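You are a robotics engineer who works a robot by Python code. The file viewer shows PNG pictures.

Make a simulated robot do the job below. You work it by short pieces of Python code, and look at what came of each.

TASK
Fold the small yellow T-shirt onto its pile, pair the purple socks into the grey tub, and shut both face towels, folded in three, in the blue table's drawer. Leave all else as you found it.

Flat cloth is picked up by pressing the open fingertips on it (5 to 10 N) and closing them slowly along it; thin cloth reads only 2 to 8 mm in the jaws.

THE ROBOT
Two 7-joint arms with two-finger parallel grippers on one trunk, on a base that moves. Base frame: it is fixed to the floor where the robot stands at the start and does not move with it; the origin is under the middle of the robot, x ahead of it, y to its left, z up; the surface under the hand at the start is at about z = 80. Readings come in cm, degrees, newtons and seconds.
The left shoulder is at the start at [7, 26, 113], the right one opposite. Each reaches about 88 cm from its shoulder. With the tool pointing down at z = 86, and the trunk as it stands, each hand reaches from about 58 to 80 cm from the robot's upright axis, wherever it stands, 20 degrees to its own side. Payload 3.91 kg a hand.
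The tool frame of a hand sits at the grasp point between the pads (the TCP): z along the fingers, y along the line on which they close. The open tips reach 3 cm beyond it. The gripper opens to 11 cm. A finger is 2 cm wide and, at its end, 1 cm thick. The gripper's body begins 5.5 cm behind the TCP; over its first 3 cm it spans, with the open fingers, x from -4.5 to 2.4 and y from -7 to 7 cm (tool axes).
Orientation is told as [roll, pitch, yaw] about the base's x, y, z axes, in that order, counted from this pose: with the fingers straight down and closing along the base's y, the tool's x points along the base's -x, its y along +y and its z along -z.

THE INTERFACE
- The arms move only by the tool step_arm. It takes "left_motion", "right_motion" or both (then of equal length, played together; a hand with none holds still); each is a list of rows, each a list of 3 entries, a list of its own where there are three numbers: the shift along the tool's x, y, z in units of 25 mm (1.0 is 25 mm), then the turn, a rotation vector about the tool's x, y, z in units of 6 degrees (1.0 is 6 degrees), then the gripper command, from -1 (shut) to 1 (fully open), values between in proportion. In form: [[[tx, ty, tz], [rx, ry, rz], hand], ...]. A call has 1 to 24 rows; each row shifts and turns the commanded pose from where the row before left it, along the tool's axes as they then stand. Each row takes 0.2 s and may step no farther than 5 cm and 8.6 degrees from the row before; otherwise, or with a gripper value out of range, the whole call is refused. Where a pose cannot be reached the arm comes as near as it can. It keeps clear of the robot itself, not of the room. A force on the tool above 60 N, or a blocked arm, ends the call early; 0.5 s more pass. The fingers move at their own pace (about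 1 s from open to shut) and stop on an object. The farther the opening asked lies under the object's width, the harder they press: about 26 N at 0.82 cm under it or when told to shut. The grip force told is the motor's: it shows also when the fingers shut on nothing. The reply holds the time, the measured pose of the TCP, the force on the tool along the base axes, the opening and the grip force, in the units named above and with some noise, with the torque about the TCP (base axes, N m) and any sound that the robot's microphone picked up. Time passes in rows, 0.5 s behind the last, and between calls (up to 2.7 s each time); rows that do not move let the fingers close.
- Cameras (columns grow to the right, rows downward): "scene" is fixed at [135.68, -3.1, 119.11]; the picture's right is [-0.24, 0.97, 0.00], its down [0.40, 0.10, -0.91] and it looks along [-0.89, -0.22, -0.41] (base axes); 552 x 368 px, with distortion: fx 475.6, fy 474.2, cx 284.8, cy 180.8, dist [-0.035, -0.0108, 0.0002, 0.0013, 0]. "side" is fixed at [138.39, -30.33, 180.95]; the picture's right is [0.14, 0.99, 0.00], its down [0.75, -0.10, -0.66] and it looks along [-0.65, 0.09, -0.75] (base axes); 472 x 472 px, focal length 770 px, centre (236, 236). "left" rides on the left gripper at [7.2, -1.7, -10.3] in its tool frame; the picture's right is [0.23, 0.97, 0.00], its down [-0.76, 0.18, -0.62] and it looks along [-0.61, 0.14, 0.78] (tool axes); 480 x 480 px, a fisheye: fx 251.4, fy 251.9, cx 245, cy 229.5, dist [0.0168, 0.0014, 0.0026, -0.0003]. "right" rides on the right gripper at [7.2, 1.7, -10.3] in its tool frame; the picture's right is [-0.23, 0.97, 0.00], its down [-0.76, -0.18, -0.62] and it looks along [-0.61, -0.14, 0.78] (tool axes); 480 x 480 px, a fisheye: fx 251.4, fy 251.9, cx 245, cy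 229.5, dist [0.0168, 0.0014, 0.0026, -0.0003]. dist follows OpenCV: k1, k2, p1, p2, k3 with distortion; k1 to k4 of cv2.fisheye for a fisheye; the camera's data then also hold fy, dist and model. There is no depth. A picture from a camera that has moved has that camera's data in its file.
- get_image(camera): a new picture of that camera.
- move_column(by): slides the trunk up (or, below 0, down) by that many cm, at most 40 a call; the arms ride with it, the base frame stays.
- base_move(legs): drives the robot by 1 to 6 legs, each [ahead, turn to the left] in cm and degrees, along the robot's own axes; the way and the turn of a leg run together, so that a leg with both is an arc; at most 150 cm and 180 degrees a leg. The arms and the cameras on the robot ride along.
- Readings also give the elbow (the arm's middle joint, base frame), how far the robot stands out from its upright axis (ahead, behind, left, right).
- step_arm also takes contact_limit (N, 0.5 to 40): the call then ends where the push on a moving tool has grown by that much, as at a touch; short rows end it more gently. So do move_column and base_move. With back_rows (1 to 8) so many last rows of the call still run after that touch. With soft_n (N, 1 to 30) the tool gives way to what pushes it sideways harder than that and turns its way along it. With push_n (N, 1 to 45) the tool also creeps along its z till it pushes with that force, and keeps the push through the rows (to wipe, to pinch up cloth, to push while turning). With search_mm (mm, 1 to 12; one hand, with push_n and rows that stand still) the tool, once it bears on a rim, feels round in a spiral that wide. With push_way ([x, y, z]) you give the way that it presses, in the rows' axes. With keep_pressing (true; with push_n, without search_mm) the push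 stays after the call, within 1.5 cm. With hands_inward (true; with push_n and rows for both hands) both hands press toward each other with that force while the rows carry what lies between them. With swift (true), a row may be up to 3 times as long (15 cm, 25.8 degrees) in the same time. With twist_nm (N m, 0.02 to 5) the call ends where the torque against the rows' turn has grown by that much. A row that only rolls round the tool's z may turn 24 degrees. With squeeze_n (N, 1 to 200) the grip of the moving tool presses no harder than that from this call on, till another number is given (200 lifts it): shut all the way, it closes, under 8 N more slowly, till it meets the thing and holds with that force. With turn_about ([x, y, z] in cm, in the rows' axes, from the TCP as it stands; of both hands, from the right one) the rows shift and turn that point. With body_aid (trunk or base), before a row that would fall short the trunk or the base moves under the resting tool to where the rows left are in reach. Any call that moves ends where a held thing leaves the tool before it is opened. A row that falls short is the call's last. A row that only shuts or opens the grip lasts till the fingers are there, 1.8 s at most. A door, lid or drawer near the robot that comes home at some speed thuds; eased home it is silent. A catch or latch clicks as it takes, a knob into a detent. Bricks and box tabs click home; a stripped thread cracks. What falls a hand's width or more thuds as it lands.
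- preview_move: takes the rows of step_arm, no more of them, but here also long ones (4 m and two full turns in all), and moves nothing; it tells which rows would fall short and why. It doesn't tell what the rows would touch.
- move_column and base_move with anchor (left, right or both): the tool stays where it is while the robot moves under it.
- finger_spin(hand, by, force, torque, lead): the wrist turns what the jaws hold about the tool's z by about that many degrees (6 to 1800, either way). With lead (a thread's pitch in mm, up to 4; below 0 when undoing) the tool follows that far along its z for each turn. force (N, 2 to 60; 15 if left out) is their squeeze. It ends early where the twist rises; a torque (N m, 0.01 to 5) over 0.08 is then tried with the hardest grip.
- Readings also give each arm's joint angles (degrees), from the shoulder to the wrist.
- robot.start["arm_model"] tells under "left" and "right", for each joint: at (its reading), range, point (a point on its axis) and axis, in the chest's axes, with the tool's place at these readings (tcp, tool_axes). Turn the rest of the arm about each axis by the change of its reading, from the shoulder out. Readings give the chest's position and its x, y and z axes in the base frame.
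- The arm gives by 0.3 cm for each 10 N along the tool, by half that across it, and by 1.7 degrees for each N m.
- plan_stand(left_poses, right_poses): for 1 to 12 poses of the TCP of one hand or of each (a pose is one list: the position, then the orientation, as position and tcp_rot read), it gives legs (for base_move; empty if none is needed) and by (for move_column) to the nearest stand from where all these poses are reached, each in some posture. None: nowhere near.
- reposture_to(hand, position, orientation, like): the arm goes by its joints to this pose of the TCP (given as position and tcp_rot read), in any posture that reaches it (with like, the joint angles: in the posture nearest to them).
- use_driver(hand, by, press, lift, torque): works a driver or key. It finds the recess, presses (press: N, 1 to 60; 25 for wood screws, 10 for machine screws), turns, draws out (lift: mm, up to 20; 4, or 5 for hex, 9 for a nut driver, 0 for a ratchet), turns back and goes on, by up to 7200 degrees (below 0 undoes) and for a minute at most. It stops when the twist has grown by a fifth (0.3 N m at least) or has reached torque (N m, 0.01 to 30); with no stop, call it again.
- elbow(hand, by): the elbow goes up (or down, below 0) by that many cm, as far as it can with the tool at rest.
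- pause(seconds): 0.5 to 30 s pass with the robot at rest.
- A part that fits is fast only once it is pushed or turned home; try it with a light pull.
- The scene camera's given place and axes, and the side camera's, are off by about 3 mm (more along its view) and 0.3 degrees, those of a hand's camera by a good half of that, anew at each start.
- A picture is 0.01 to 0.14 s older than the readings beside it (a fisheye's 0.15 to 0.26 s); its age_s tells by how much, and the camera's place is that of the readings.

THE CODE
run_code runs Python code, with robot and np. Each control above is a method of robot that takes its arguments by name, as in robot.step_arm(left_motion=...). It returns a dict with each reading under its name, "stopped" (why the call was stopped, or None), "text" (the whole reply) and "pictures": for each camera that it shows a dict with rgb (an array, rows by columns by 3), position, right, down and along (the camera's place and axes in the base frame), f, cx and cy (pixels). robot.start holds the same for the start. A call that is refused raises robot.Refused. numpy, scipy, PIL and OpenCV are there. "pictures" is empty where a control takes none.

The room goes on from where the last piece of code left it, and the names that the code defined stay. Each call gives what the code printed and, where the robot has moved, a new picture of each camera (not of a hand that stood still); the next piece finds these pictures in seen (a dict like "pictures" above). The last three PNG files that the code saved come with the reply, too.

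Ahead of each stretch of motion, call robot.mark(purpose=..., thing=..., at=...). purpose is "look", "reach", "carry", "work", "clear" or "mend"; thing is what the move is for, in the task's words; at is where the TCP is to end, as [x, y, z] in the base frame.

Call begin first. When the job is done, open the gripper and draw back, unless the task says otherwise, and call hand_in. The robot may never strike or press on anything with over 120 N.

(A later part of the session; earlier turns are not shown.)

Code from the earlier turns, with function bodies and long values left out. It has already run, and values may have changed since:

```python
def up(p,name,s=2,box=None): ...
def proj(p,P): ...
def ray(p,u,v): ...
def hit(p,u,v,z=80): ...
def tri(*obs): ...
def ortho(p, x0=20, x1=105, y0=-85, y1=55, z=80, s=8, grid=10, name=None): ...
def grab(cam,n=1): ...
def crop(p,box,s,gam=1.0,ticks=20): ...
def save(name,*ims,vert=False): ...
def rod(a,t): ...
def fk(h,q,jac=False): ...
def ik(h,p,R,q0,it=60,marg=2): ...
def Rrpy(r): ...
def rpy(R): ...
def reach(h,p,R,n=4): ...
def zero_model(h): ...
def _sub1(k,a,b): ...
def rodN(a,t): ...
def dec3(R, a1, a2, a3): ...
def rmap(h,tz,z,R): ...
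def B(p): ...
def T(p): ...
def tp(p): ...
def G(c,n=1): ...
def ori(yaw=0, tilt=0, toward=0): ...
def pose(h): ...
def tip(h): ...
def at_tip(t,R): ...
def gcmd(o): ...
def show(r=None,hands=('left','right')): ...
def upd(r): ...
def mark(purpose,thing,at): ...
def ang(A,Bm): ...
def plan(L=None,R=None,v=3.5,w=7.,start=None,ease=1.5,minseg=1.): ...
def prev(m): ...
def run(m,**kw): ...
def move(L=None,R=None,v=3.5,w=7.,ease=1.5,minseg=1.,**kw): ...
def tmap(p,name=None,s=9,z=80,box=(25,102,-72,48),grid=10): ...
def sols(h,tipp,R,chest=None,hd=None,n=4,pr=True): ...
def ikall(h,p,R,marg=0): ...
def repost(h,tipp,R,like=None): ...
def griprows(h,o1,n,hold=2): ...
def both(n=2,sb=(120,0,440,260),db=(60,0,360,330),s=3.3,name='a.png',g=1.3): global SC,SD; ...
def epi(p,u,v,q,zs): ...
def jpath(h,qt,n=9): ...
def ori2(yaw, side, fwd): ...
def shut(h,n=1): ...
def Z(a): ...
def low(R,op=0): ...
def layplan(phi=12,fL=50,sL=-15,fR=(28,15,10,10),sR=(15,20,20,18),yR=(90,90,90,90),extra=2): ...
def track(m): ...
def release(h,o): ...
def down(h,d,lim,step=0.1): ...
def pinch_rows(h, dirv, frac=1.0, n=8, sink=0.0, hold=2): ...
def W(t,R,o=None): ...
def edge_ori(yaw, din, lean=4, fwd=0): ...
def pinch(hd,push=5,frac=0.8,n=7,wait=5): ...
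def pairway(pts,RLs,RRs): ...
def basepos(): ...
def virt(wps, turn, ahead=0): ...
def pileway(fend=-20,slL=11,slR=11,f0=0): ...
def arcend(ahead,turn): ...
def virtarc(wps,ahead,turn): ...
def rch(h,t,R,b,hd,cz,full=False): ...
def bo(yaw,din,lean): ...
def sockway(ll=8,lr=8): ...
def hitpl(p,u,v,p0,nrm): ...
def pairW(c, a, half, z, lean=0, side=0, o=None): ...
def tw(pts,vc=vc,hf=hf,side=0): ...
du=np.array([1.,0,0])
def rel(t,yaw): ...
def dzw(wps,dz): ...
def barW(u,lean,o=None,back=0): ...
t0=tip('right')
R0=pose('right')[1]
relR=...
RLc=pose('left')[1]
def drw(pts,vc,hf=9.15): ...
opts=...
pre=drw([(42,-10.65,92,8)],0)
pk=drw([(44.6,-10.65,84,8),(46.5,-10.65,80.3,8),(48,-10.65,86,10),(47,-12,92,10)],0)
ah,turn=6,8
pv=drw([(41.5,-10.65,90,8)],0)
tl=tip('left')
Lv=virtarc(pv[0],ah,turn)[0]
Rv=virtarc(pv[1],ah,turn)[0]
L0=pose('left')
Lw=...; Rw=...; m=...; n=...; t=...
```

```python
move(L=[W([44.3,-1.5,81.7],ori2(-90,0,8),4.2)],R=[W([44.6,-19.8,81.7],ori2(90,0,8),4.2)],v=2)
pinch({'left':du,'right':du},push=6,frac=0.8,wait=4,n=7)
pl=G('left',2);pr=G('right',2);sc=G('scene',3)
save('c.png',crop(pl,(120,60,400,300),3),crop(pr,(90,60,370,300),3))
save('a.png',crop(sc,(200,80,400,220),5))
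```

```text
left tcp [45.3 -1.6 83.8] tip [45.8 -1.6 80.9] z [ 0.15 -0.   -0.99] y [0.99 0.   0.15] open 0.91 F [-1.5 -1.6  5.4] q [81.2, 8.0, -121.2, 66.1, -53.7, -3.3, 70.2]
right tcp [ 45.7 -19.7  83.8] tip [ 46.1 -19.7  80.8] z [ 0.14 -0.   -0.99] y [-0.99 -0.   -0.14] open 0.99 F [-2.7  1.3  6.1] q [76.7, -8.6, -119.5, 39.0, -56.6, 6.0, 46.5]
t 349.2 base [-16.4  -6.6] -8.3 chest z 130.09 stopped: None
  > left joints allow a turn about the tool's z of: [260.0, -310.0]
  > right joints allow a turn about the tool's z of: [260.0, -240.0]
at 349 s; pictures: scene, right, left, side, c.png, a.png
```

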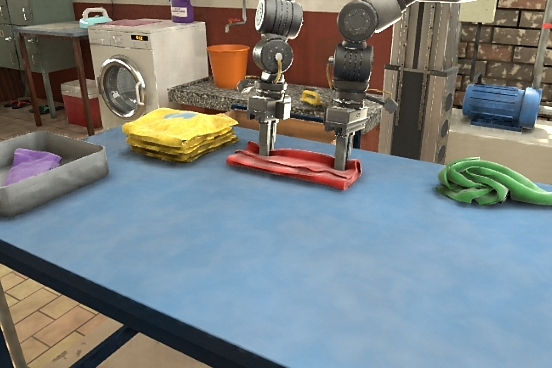

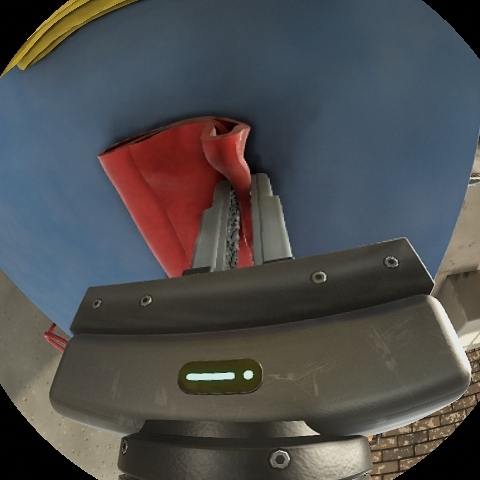

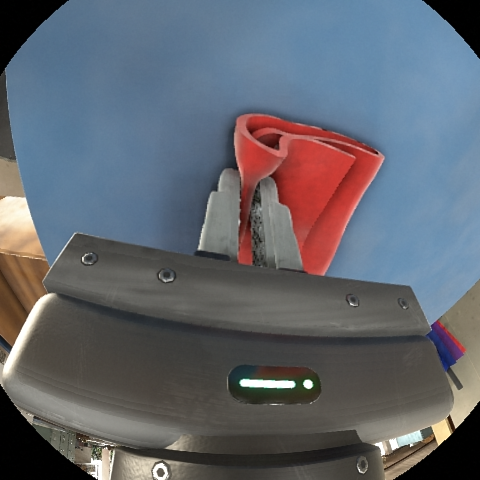

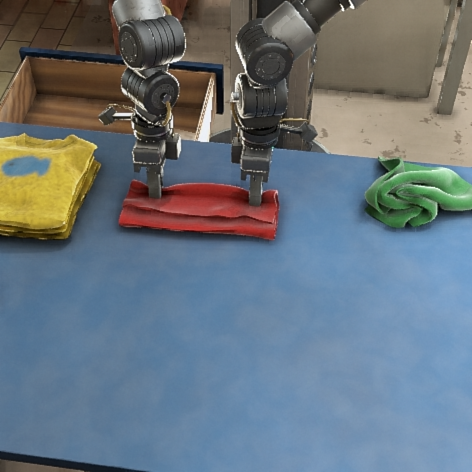

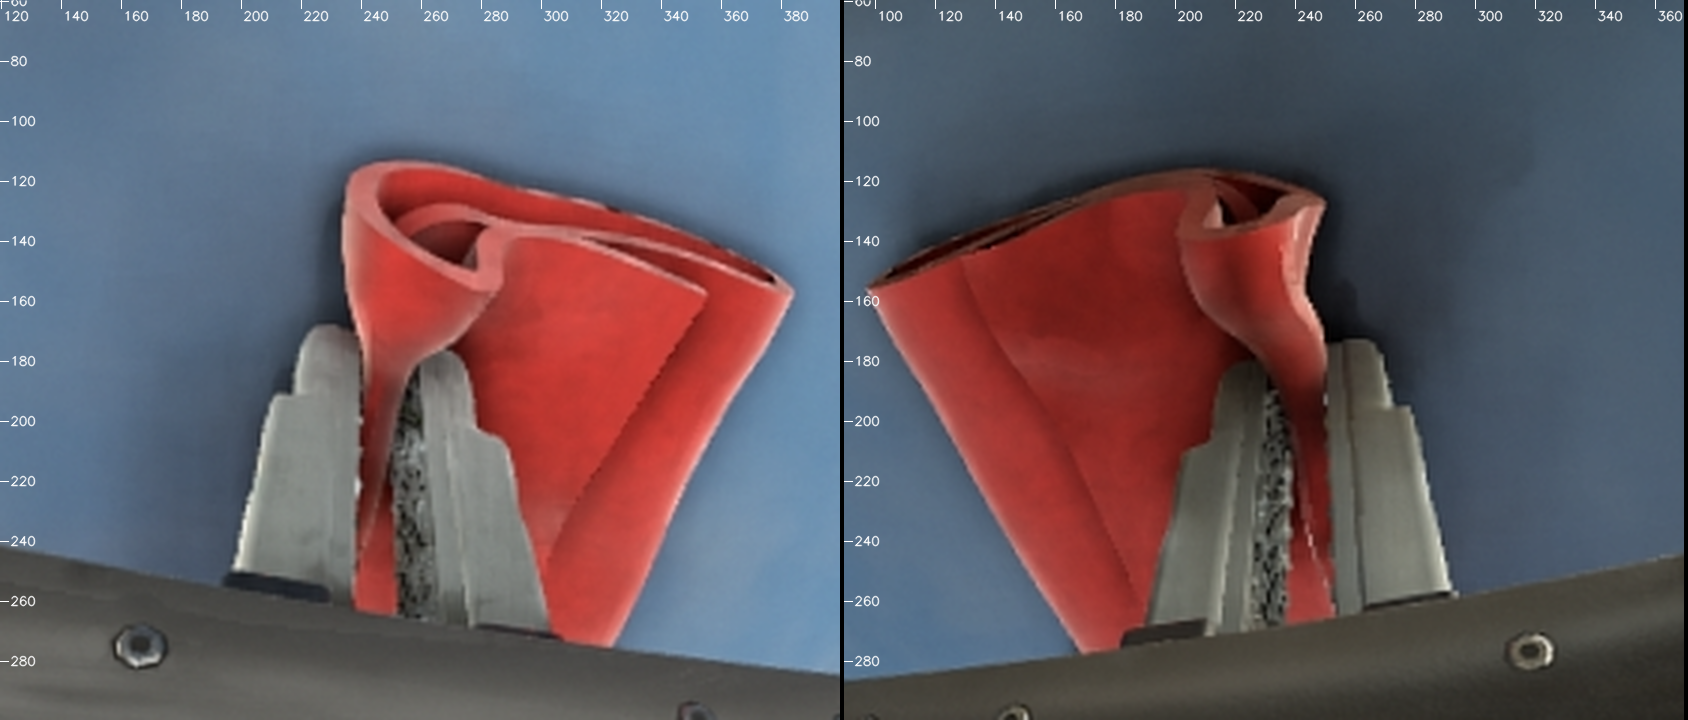

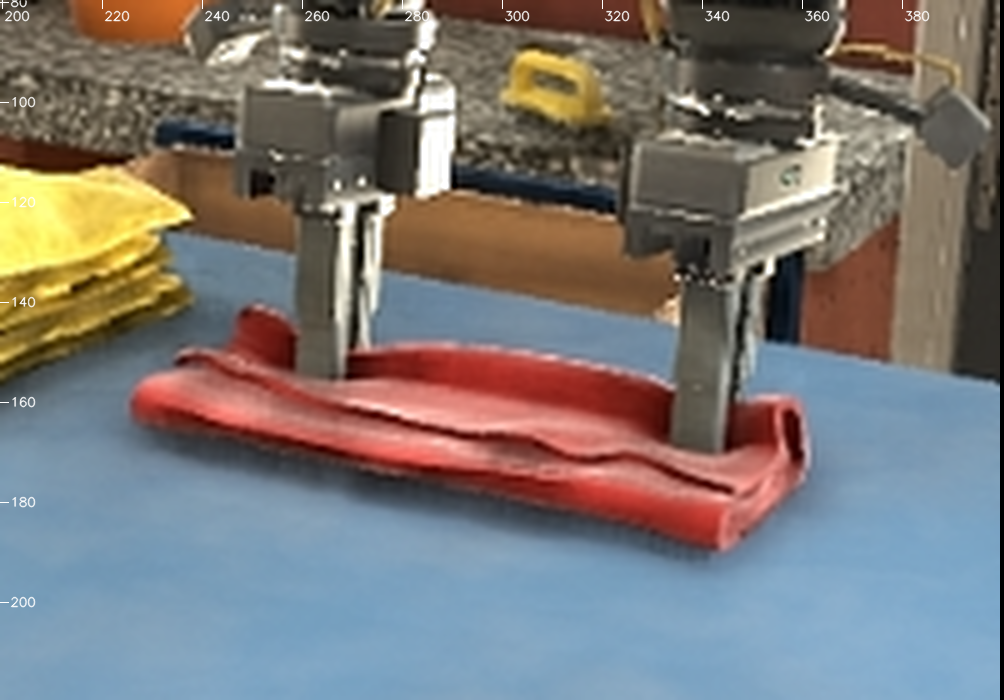

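```python
turn=-21;vcD=-36.5
tl,tr=tip('left'),tip('right');hf=(tl[1]-tr[1])/2+0.05
tgt=drw([(23.5,None,95,10)],vcD,hf)
lay=drw([(25,None,84,12),(26,None,75,15),(22.5,None,70,22),(19.8,None,67.3,25)],vcD,hf)
up=[[W(t+[1.5,0,4],ori2(y,0,8)),W(t+[1.5,0,10.5],ori2(y,0,8))] for t,y in((tl,-90),(tr,90))]
Lw=up[0]+virt(tgt[0],turn);Rw=up[1]+virt(tgt[1],turn)
print(prev(plan(Lw+virt(lay[0],turn),Rw+virt(lay[1],turn),v=4)))
m=plan(Lw,Rw,v=2.2,w=5,ease=2);n,t=prev(m);print(n,t)
if 'every' in t:
    mark('carry','red face towel',lay[1][-1][0])
    run(m);upd(robot.base_move(legs=[[0,turn]]));show()
    sc=G('scene',3);sd=G('side',3);pl=G('left',3);pr=G('right',3)
    save('a.png',crop(sc,(150,40,370,200),4),crop(sd,(0,0,240,180),4))
    save('b.png',tmap(pl,s=14,z=65.3,box=(-4,36,-66,-10),grid=5),tmap(pr,s=14,z=65.3,box=(-4,36,-66,-10),grid=5))
```

```text
(21, 'every row is in reach')
17 every row is in reach
left tcp [ 23.2 -27.4  97.7] tip [ 23.7 -27.4  94.8] z [ 0.17  0.01 -0.98] y [ 0.98 -0.    0.17] open 0.81 F [ 0.1 -0.5  0.3] q [99.4, -6.3, -115.7, 103.4, -69.5, -3.3, 137.4]
right tcp [ 23.1 -45.6  97.8] tip [ 23.6 -45.7  94.8] z [ 0.17 -0.   -0.99] y [-0.99  0.   -0.17] open 0.91 F [-0.1  0.3 -0.3] q [94.4, 23.2, -110.2, 102.3, -64.9, -7.5, 49.2]
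t 355.1 base [-16.3  -7. ] -29.0 chest z 130.06 stopped: None
at 355 s; pictures: scene, right, left, side, a.png, b.png
```

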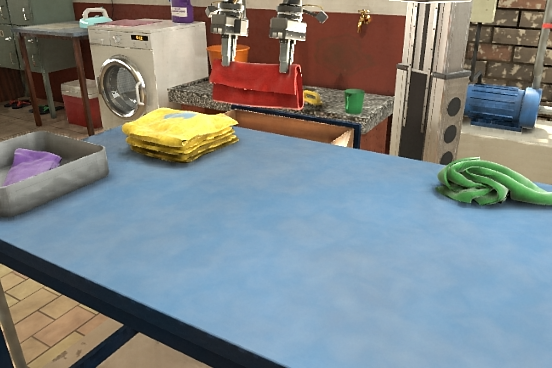

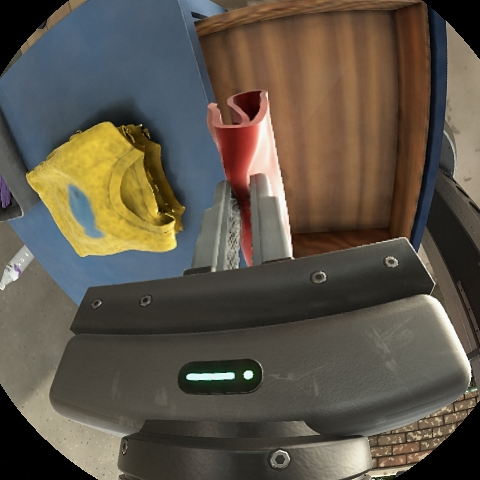

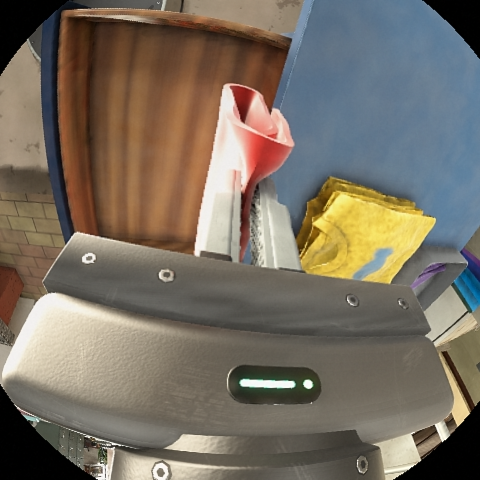

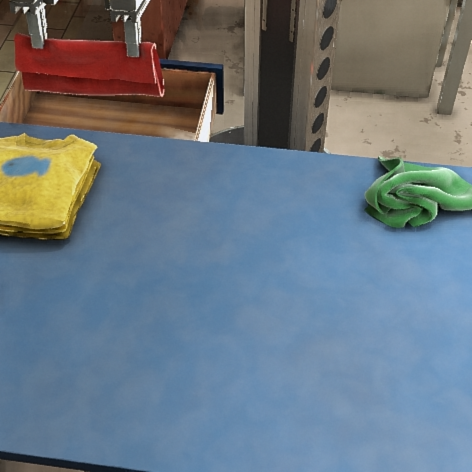

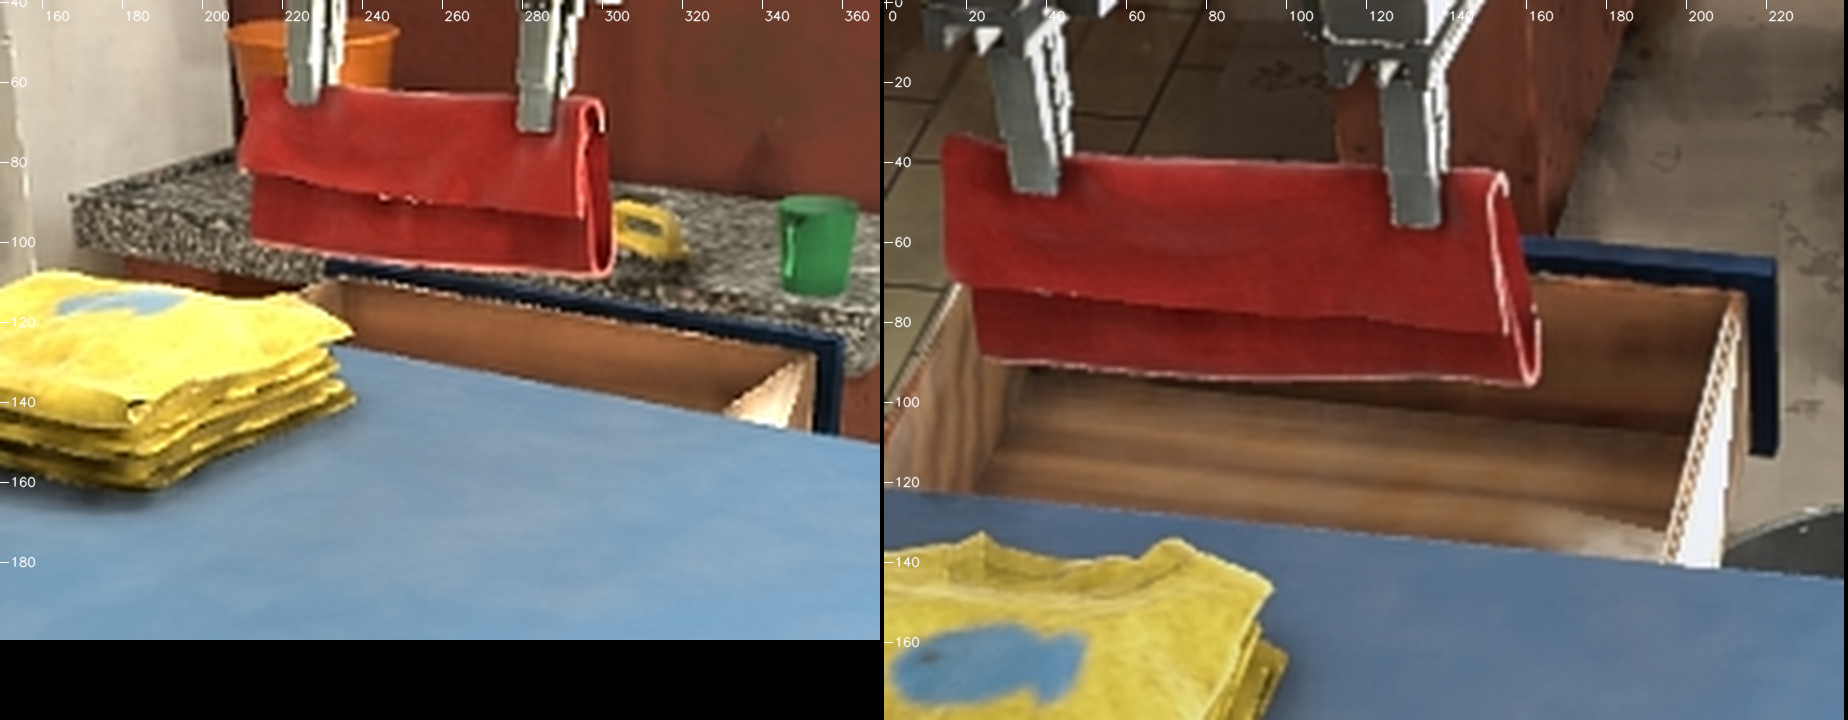

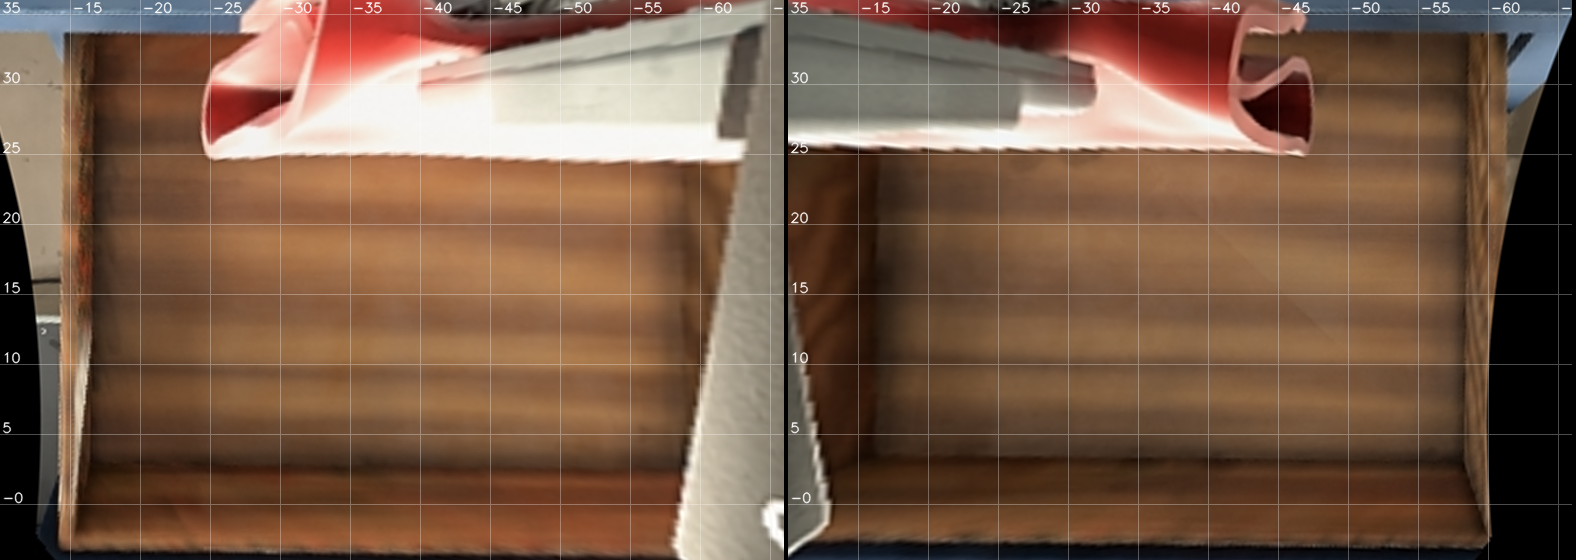

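```python
b=tri((sc,300,108),(sd,160,95));print(b);hl=94.8-b[0][2];print('hang',hl)
z1=65.4+hl
lay=drw([(25,None,84,12),(26.3,None,z1+0.8,15),(25.3,None,z1-1.0,18),(22,None,70.2,23),(19.6,None,67.6,25)],-37,hf)
m=plan(*lay,v=2.0,w=5,ease=2);n,t=prev(m);print(n,t)
if 'every' in t and 8<hl<11:
    run(m);show()
    sd=G('side',3);pl=G('left',3);pr=G('right',3)
    save('b.png',tmap(pl,s=16,z=66.5,box=(-2,36,-62,-12),grid=5),tmap(pr,s=16,z=66.5,box=(-2,36,-62,-12),grid=5))
```

```text
(array([ 23.88, -22.9 ,  85.34]), array([0.39, 0.39]))
hang 9.459999999999994
18 every row is in reach
left tcp [ 18.4 -27.8  70.3] tip [ 19.6 -27.8  67.6] z [ 0.42 -0.   -0.91] y [0.91 0.   0.42] open 0.81 F [0.4 0.  0.3] q [52.6, -15.6, -118.0, 59.7, -67.7, -46.5, 112.7]
right tcp [ 18.4 -46.1  70.4] tip [ 19.6 -46.1  67.7] z [ 0.42 -0.   -0.91] y [-0.91 -0.   -0.42] open 0.83 F [-0.   0.4  0.2] q [61.5, 25.9, -124.4, 83.7, -14.7, -30.4, 16.1]
t 359.4 base [-16.3  -7. ] -29.0 chest z 130.03 stopped: None
  > left joints allow a turn about the tool's z of: [40.0, -200.0]
  > right joints allow a turn about the tool's z of: [290.0, -200.0]
at 359 s; pictures: scene, right, left, side, b.png
```

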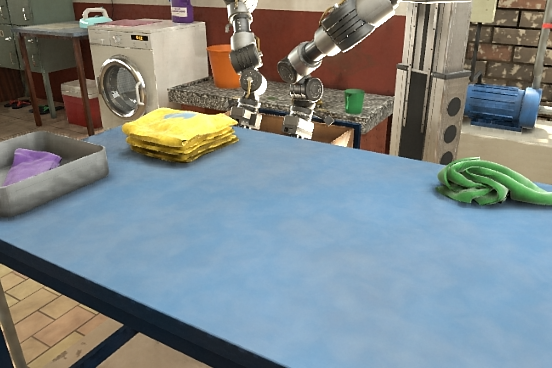

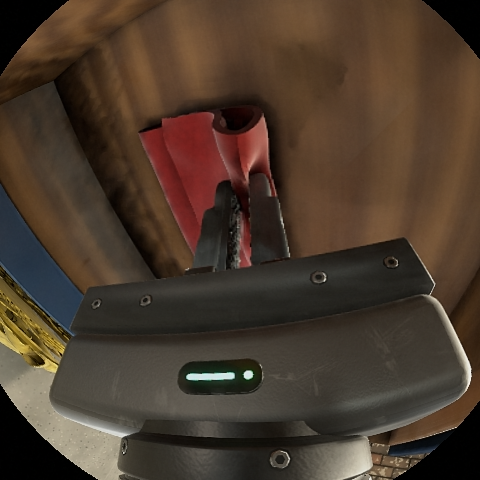

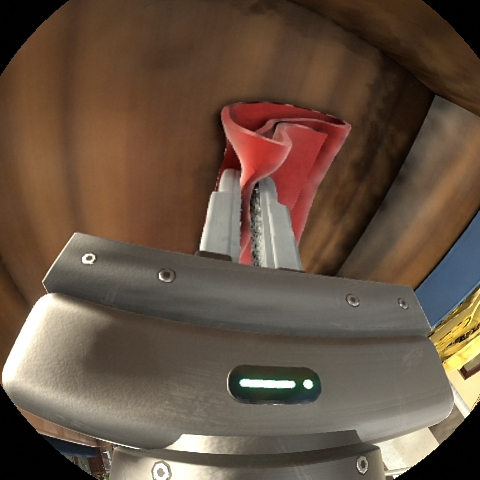

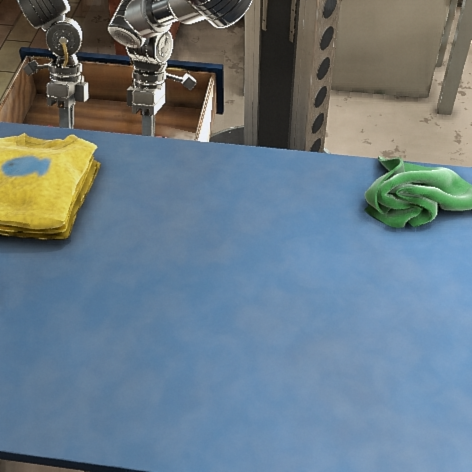

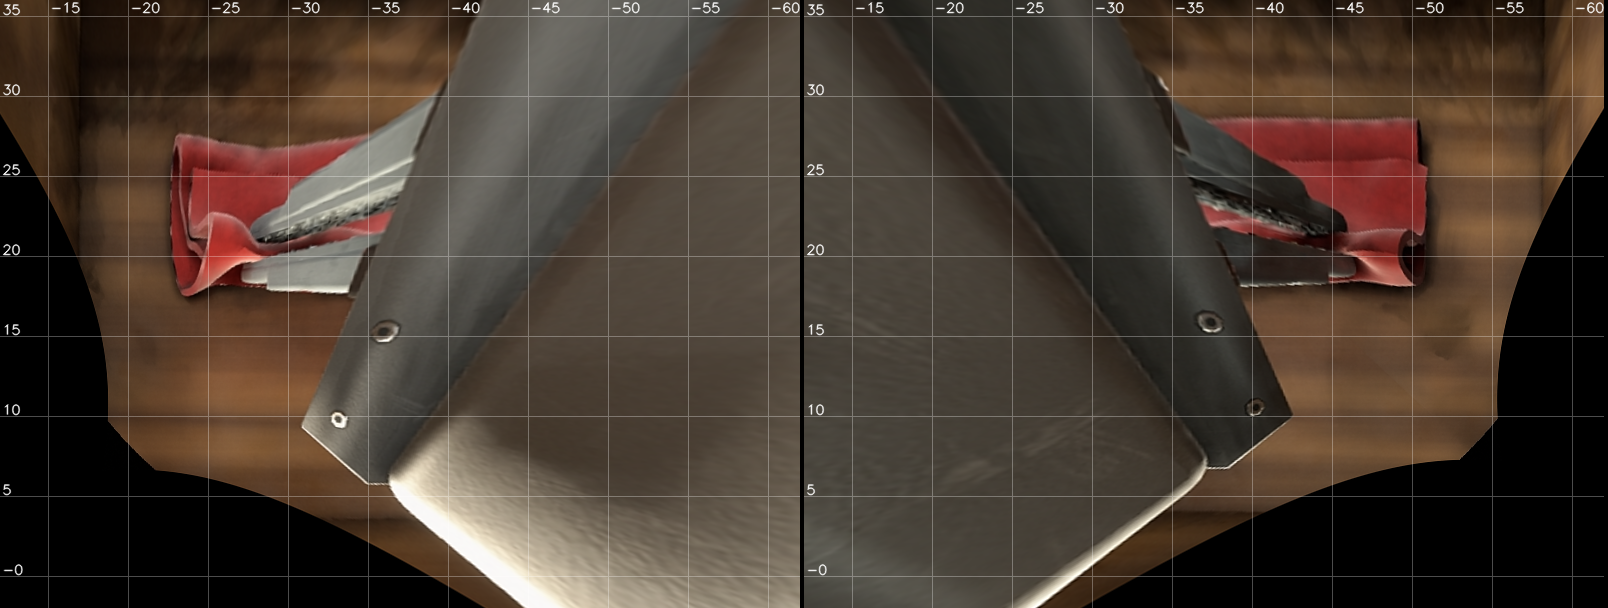

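```python
tl,tr=tip('left'),tip('right')
def rel(t,yaw):
    return [W(t-du*0.3,ori2(yaw,0,25),1.3),W(t-du*0.8+[0,0,0.2],ori2(yaw,0,24),2.4),W(t-du*1.3+[0,0,0.5],ori2(yaw,0,22),3.4),W(t-du*2.9+[0,0,1.6],ori2(yaw,0,18),3.5),W(t-du*3+[0,0,8],ori2(yaw,0,12),3.5),W([21,t[1],92],ori2(yaw,0,6),3.6)]
Lw=rel(tl,-90);Rw=rel(tr,90)
m=plan(Lw,Rw,v=2.8,minseg=1.3);n,t=prev(m);print(n,t)
if 'every' in t:
    mark('clear','red face towel',Rw[-1][0])
    run(m);show()
    sd=G('side',6);pl=G('left',3);pr=G('right',3);sc=G('scene',6)
    save('b.png',tmap(pl,s=16,z=66.5,box=(-2,36,-62,-12),grid=5),tmap(pr,s=16,z=66.5,box=(-2,36,-62,-12),grid=5))
    save('a.png',crop(sc,(422,140,552,220),7),crop(sd,(352,140,472,240),7))
```

```text
16 every row is in reach
left tcp [ 20.7 -27.9  95. ] tip [ 21.  -27.8  92. ] z [ 0.1   0.   -0.99] y [ 0.99 -0.    0.1 ] open 3.38 F [-0.1 -0.1  0.3] q [93.0, -6.5, -112.8, 101.2, -71.1, -5.6, 135.9]
right tcp [ 20.7 -46.2  95. ] tip [ 21.  -46.2  92. ] z [ 0.1   0.01 -0.99] y [-0.99  0.   -0.1 ] open 3.43 F [-0.3  0.   0. ] q [92.1, 24.1, -112.4, 102.3, -64.3, -6.9, 48.0]
t 363.1 base [-16.3  -7. ] -29.0 chest z 130.15 stopped: None
  > left joints allow a turn about the tool's z of: [270.0, -40.0]
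  > right joints allow a turn about the tool's z of: [130.0, -230.0]
at 363 s; pictures: scene, right, left, side, b.png, a.png
```

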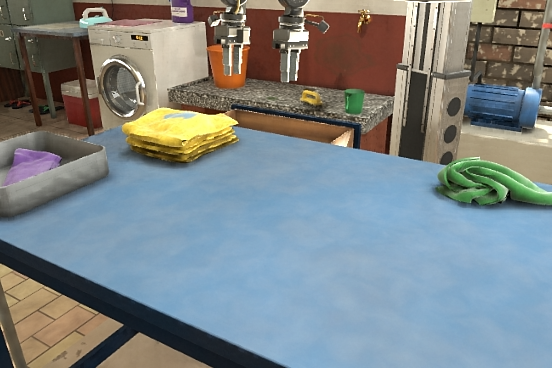

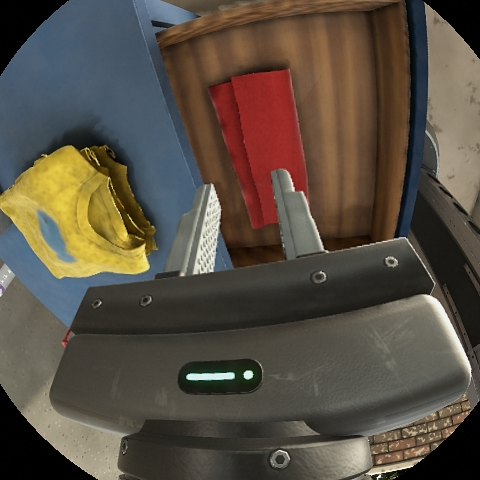

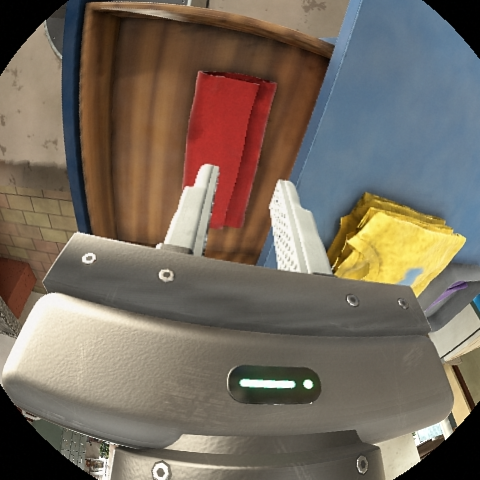

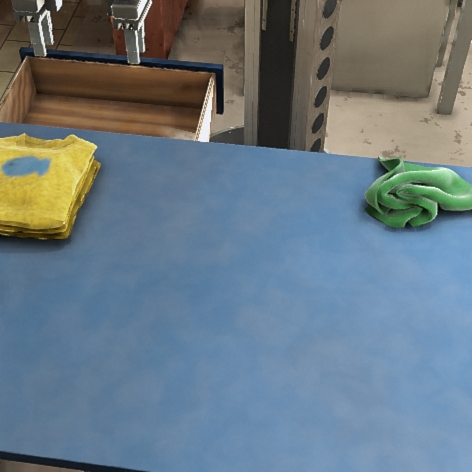

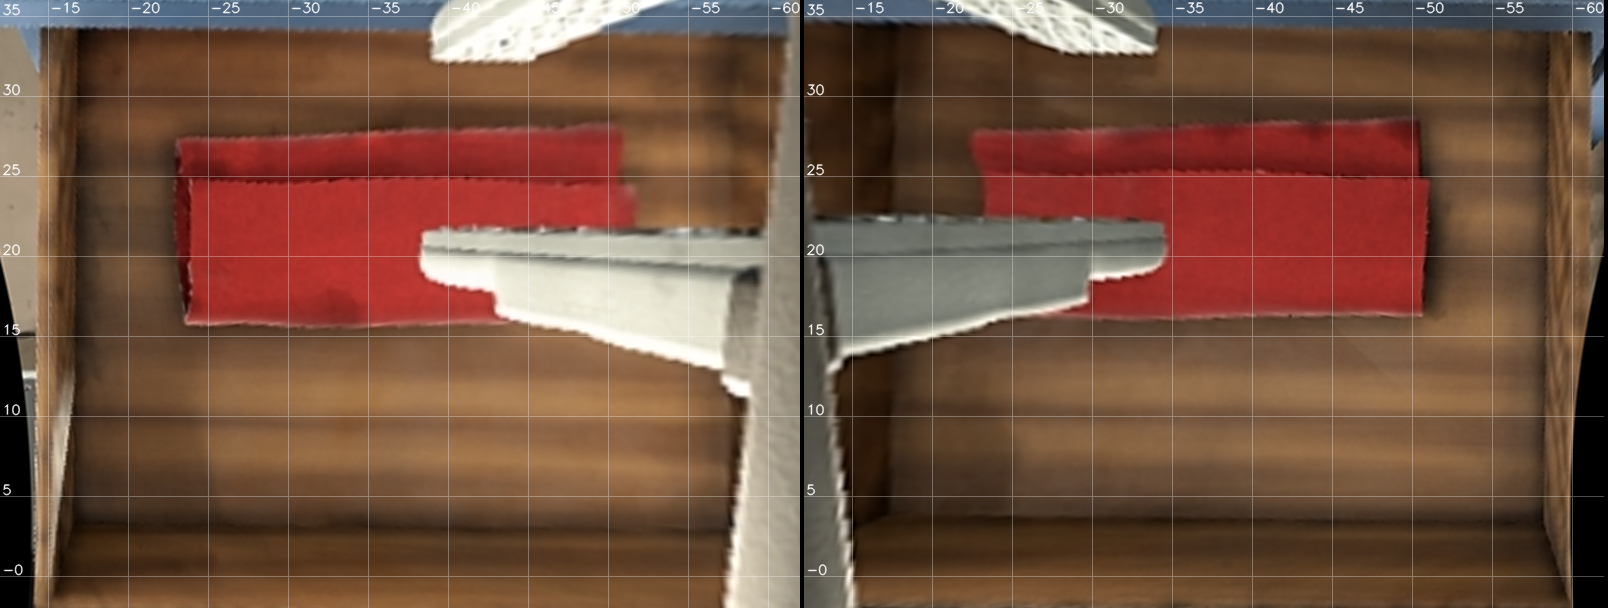

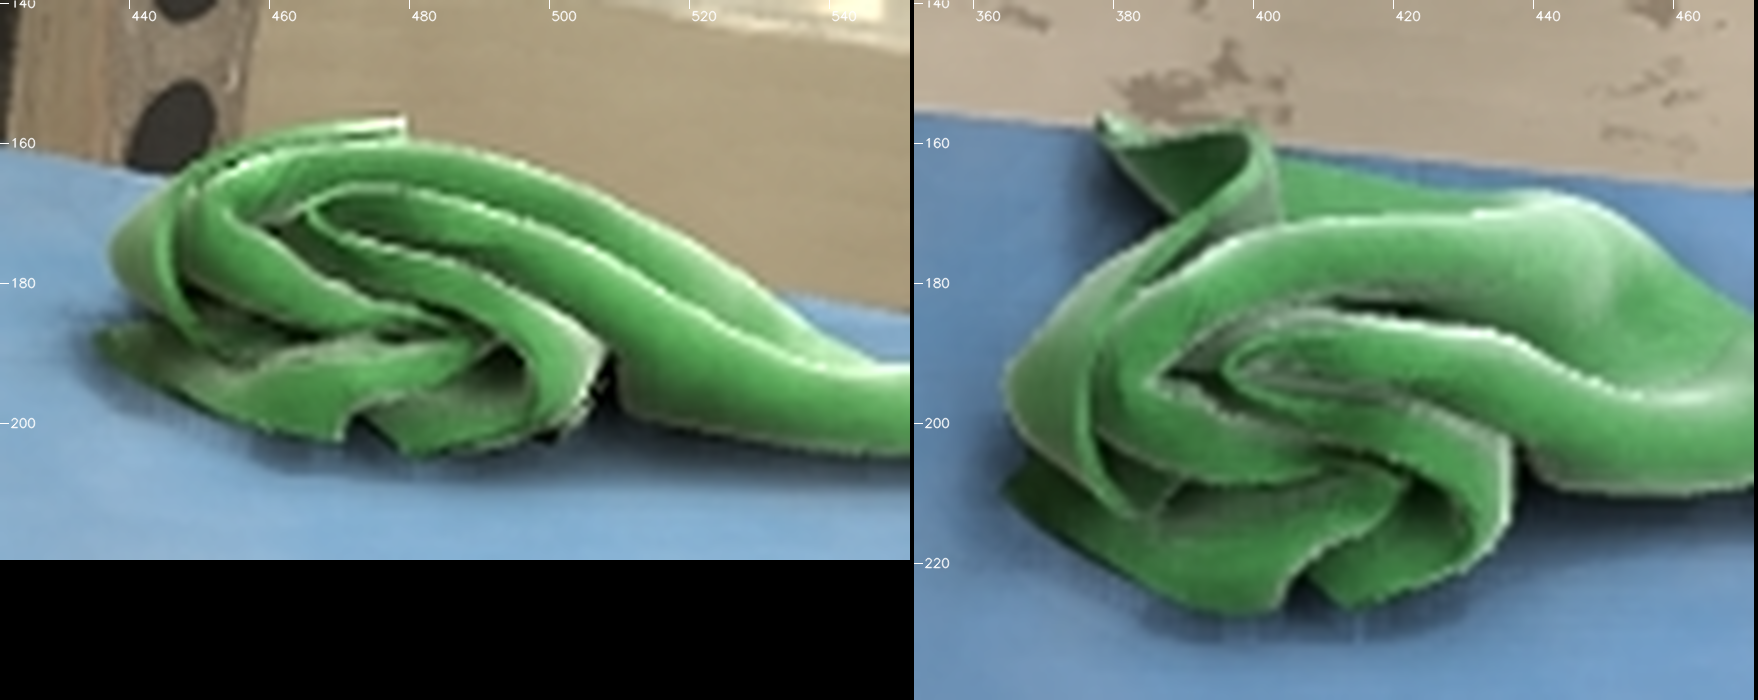

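```python
mark('reach','green face towel',[32,22.5,84])
upd(robot.base_move(legs=[[0,72],[11,0]]));show()
Lw=[W([37.5,39.5,90],ori(-45,3,-45),3.4)];Rw=[W([31,22.5,89.5],ori(90,3,0),3.4)]
m=plan(Lw,Rw,v=3);n,t=prev(m);print(n,t)
pl0=G('left',3);pr0=G('right',3)
save('b.png',tmap(pl0,s=26,z=80.5,box=(26,54,13,46),grid=2),tmap(pr0,s=26,z=80.5,box=(26,54,13,46),grid=2))
save('c.png',crop(pl0,(0,0,480,290),1.8),crop(pr0,(0,0,480,290),1.8))
```

```text
left tcp [24.3 28.9 95. ] tip [24.4 29.2 92.1] z [ 0.03  0.1  -0.99] y [0.33 0.94 0.1 ] open 3.38 F [0.8 0.1 0.5] q [92.9, -6.6, -112.7, 100.9, -71.1, -5.5, 135.8]
right tcp [41.6 23.  95. ] tip [41.7 23.3 92. ] z [ 0.03  0.1  -0.99] y [-0.32 -0.94 -0.1 ] open 3.43 F [ 0.1 -0.4  0.4] q [92.0, 24.1, -112.3, 102.2, -64.4, -6.9, 47.9]
t 368.1 base [-8.   0.9] 42.0 chest z 130.15 stopped: None
12 every row is in reach
at 368 s; pictures: scene, right, left, side, b.png, c.png
```

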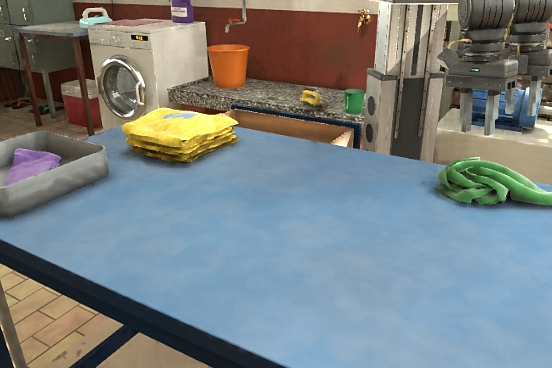

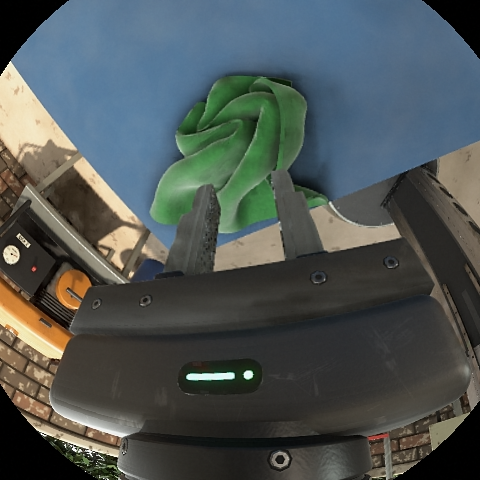

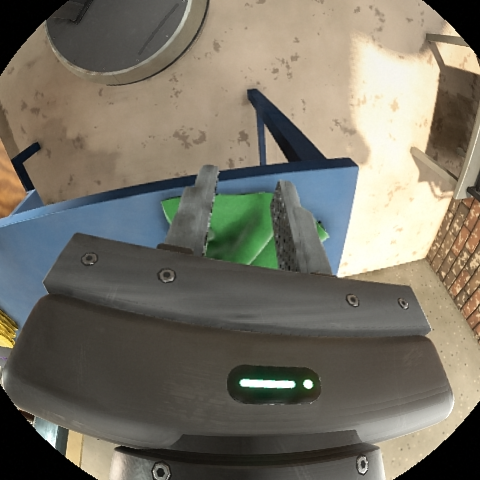

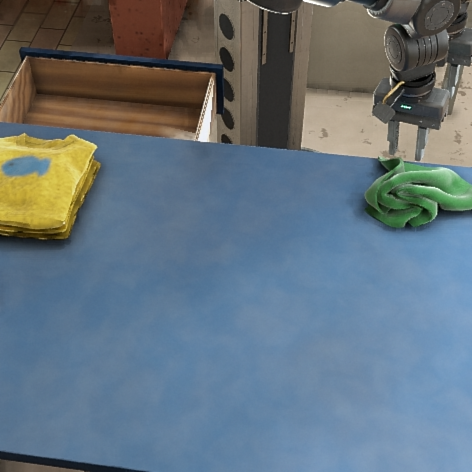

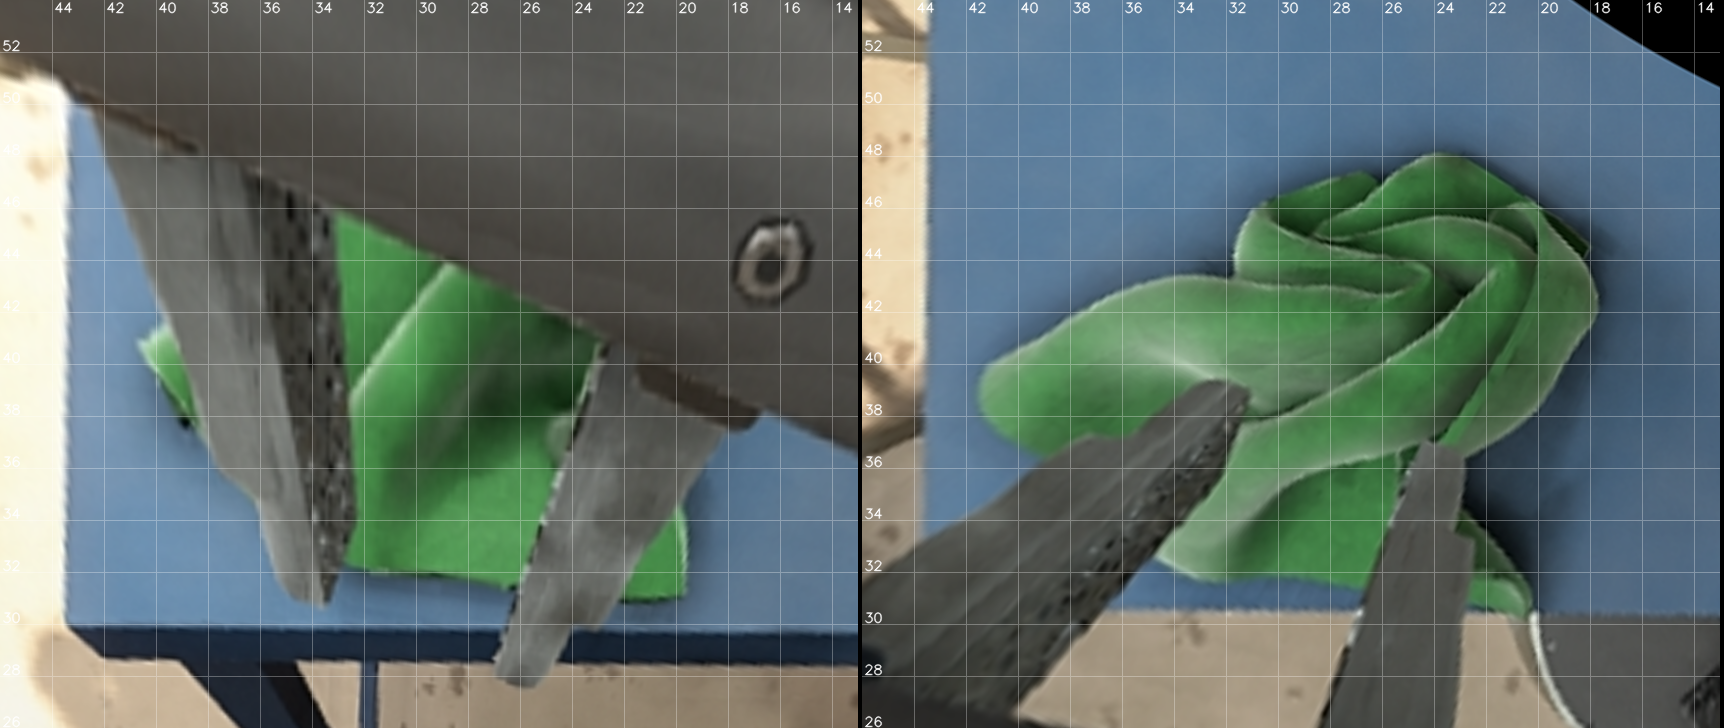

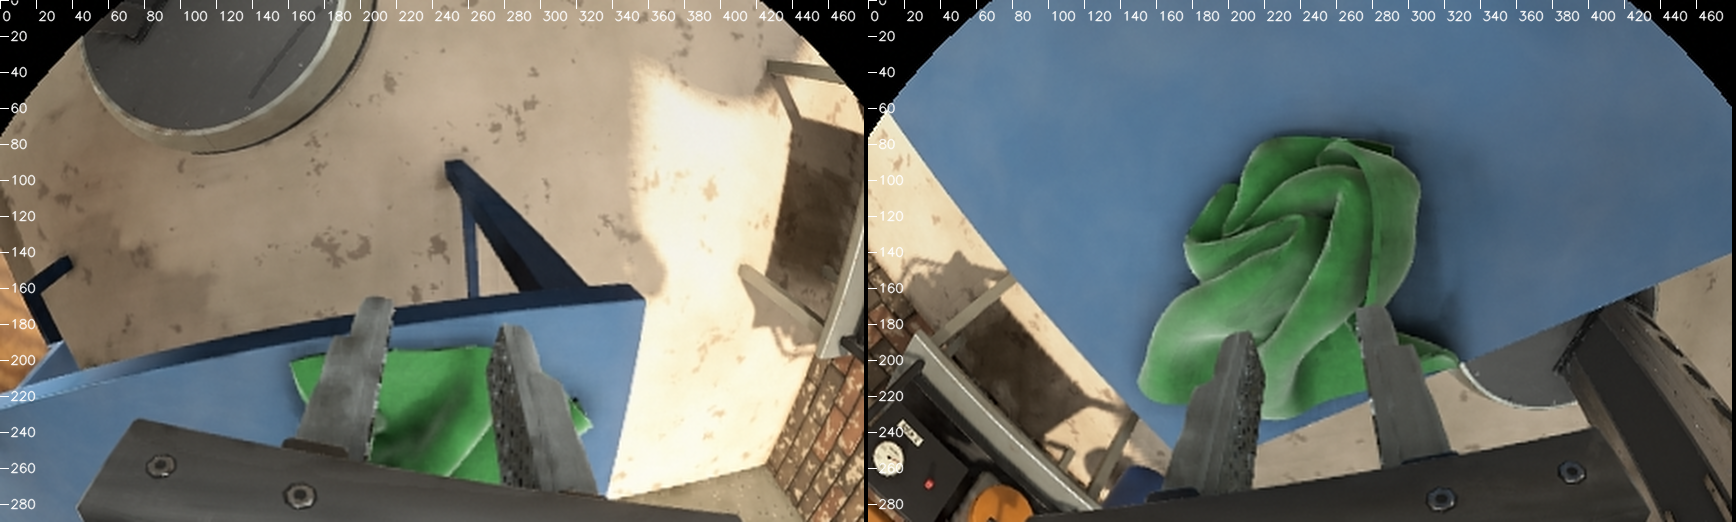

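```python
Lw=[W([29,37,91.5],ori(-28,4,20),3.4),W([36.5,40,89],ori(-40,3,-45),3.4)];Rw=[W([37,21,91],ori(125,4,30),3.4),W([30.5,22,88],ori(90,3,0),3.4)]
m=plan(Lw,Rw,v=3);n,t=prev(m);print(n,t)
if 'every' in t:
    run(m);show()
    pl=G('left',4);pr=G('right',4)
    save('b.png',tmap(pl,s=32,z=80.5,box=(26,50,24,46),grid=2),tmap(pr,s=32,z=80.5,box=(26,50,14,38),grid=2))
    save('c.png',crop(pl,(100,40,380,290),3,gam=.8),crop(pr,(100,40,380,290),3,gam=.8))
```

```text
12 every row is in reach
left tcp [36.5 40.1 91.9] tip [36.6 40.  88.9] z [ 0.04 -0.04 -1.  ] y [ 0.64  0.76 -0.01] open 3.38 F [0.4 0.2 0.4] q [89.4, -9.9, -123.7, 55.5, -57.9, 18.7, 79.0]
right tcp [30.4 22.  91. ] tip [30.5 22.  88. ] z [ 0.05  0.   -1.  ] y [-1.   -0.   -0.05] open 3.43 F [-0.6 -0.2  0.3] q [87.3, 10.5, -114.7, 109.7, -69.3, -12.6, 140.0]
t 371.2 base [-8.1  0.9] 42.0 chest z 130.13 stopped: None
  > left joints allow a turn about the tool's z of: [270.0, -120.0]
  > right joints allow a turn about the tool's z of: [30.0, -320.0]
at 371 s; pictures: scene, right, left, side, b.png, c.png
```

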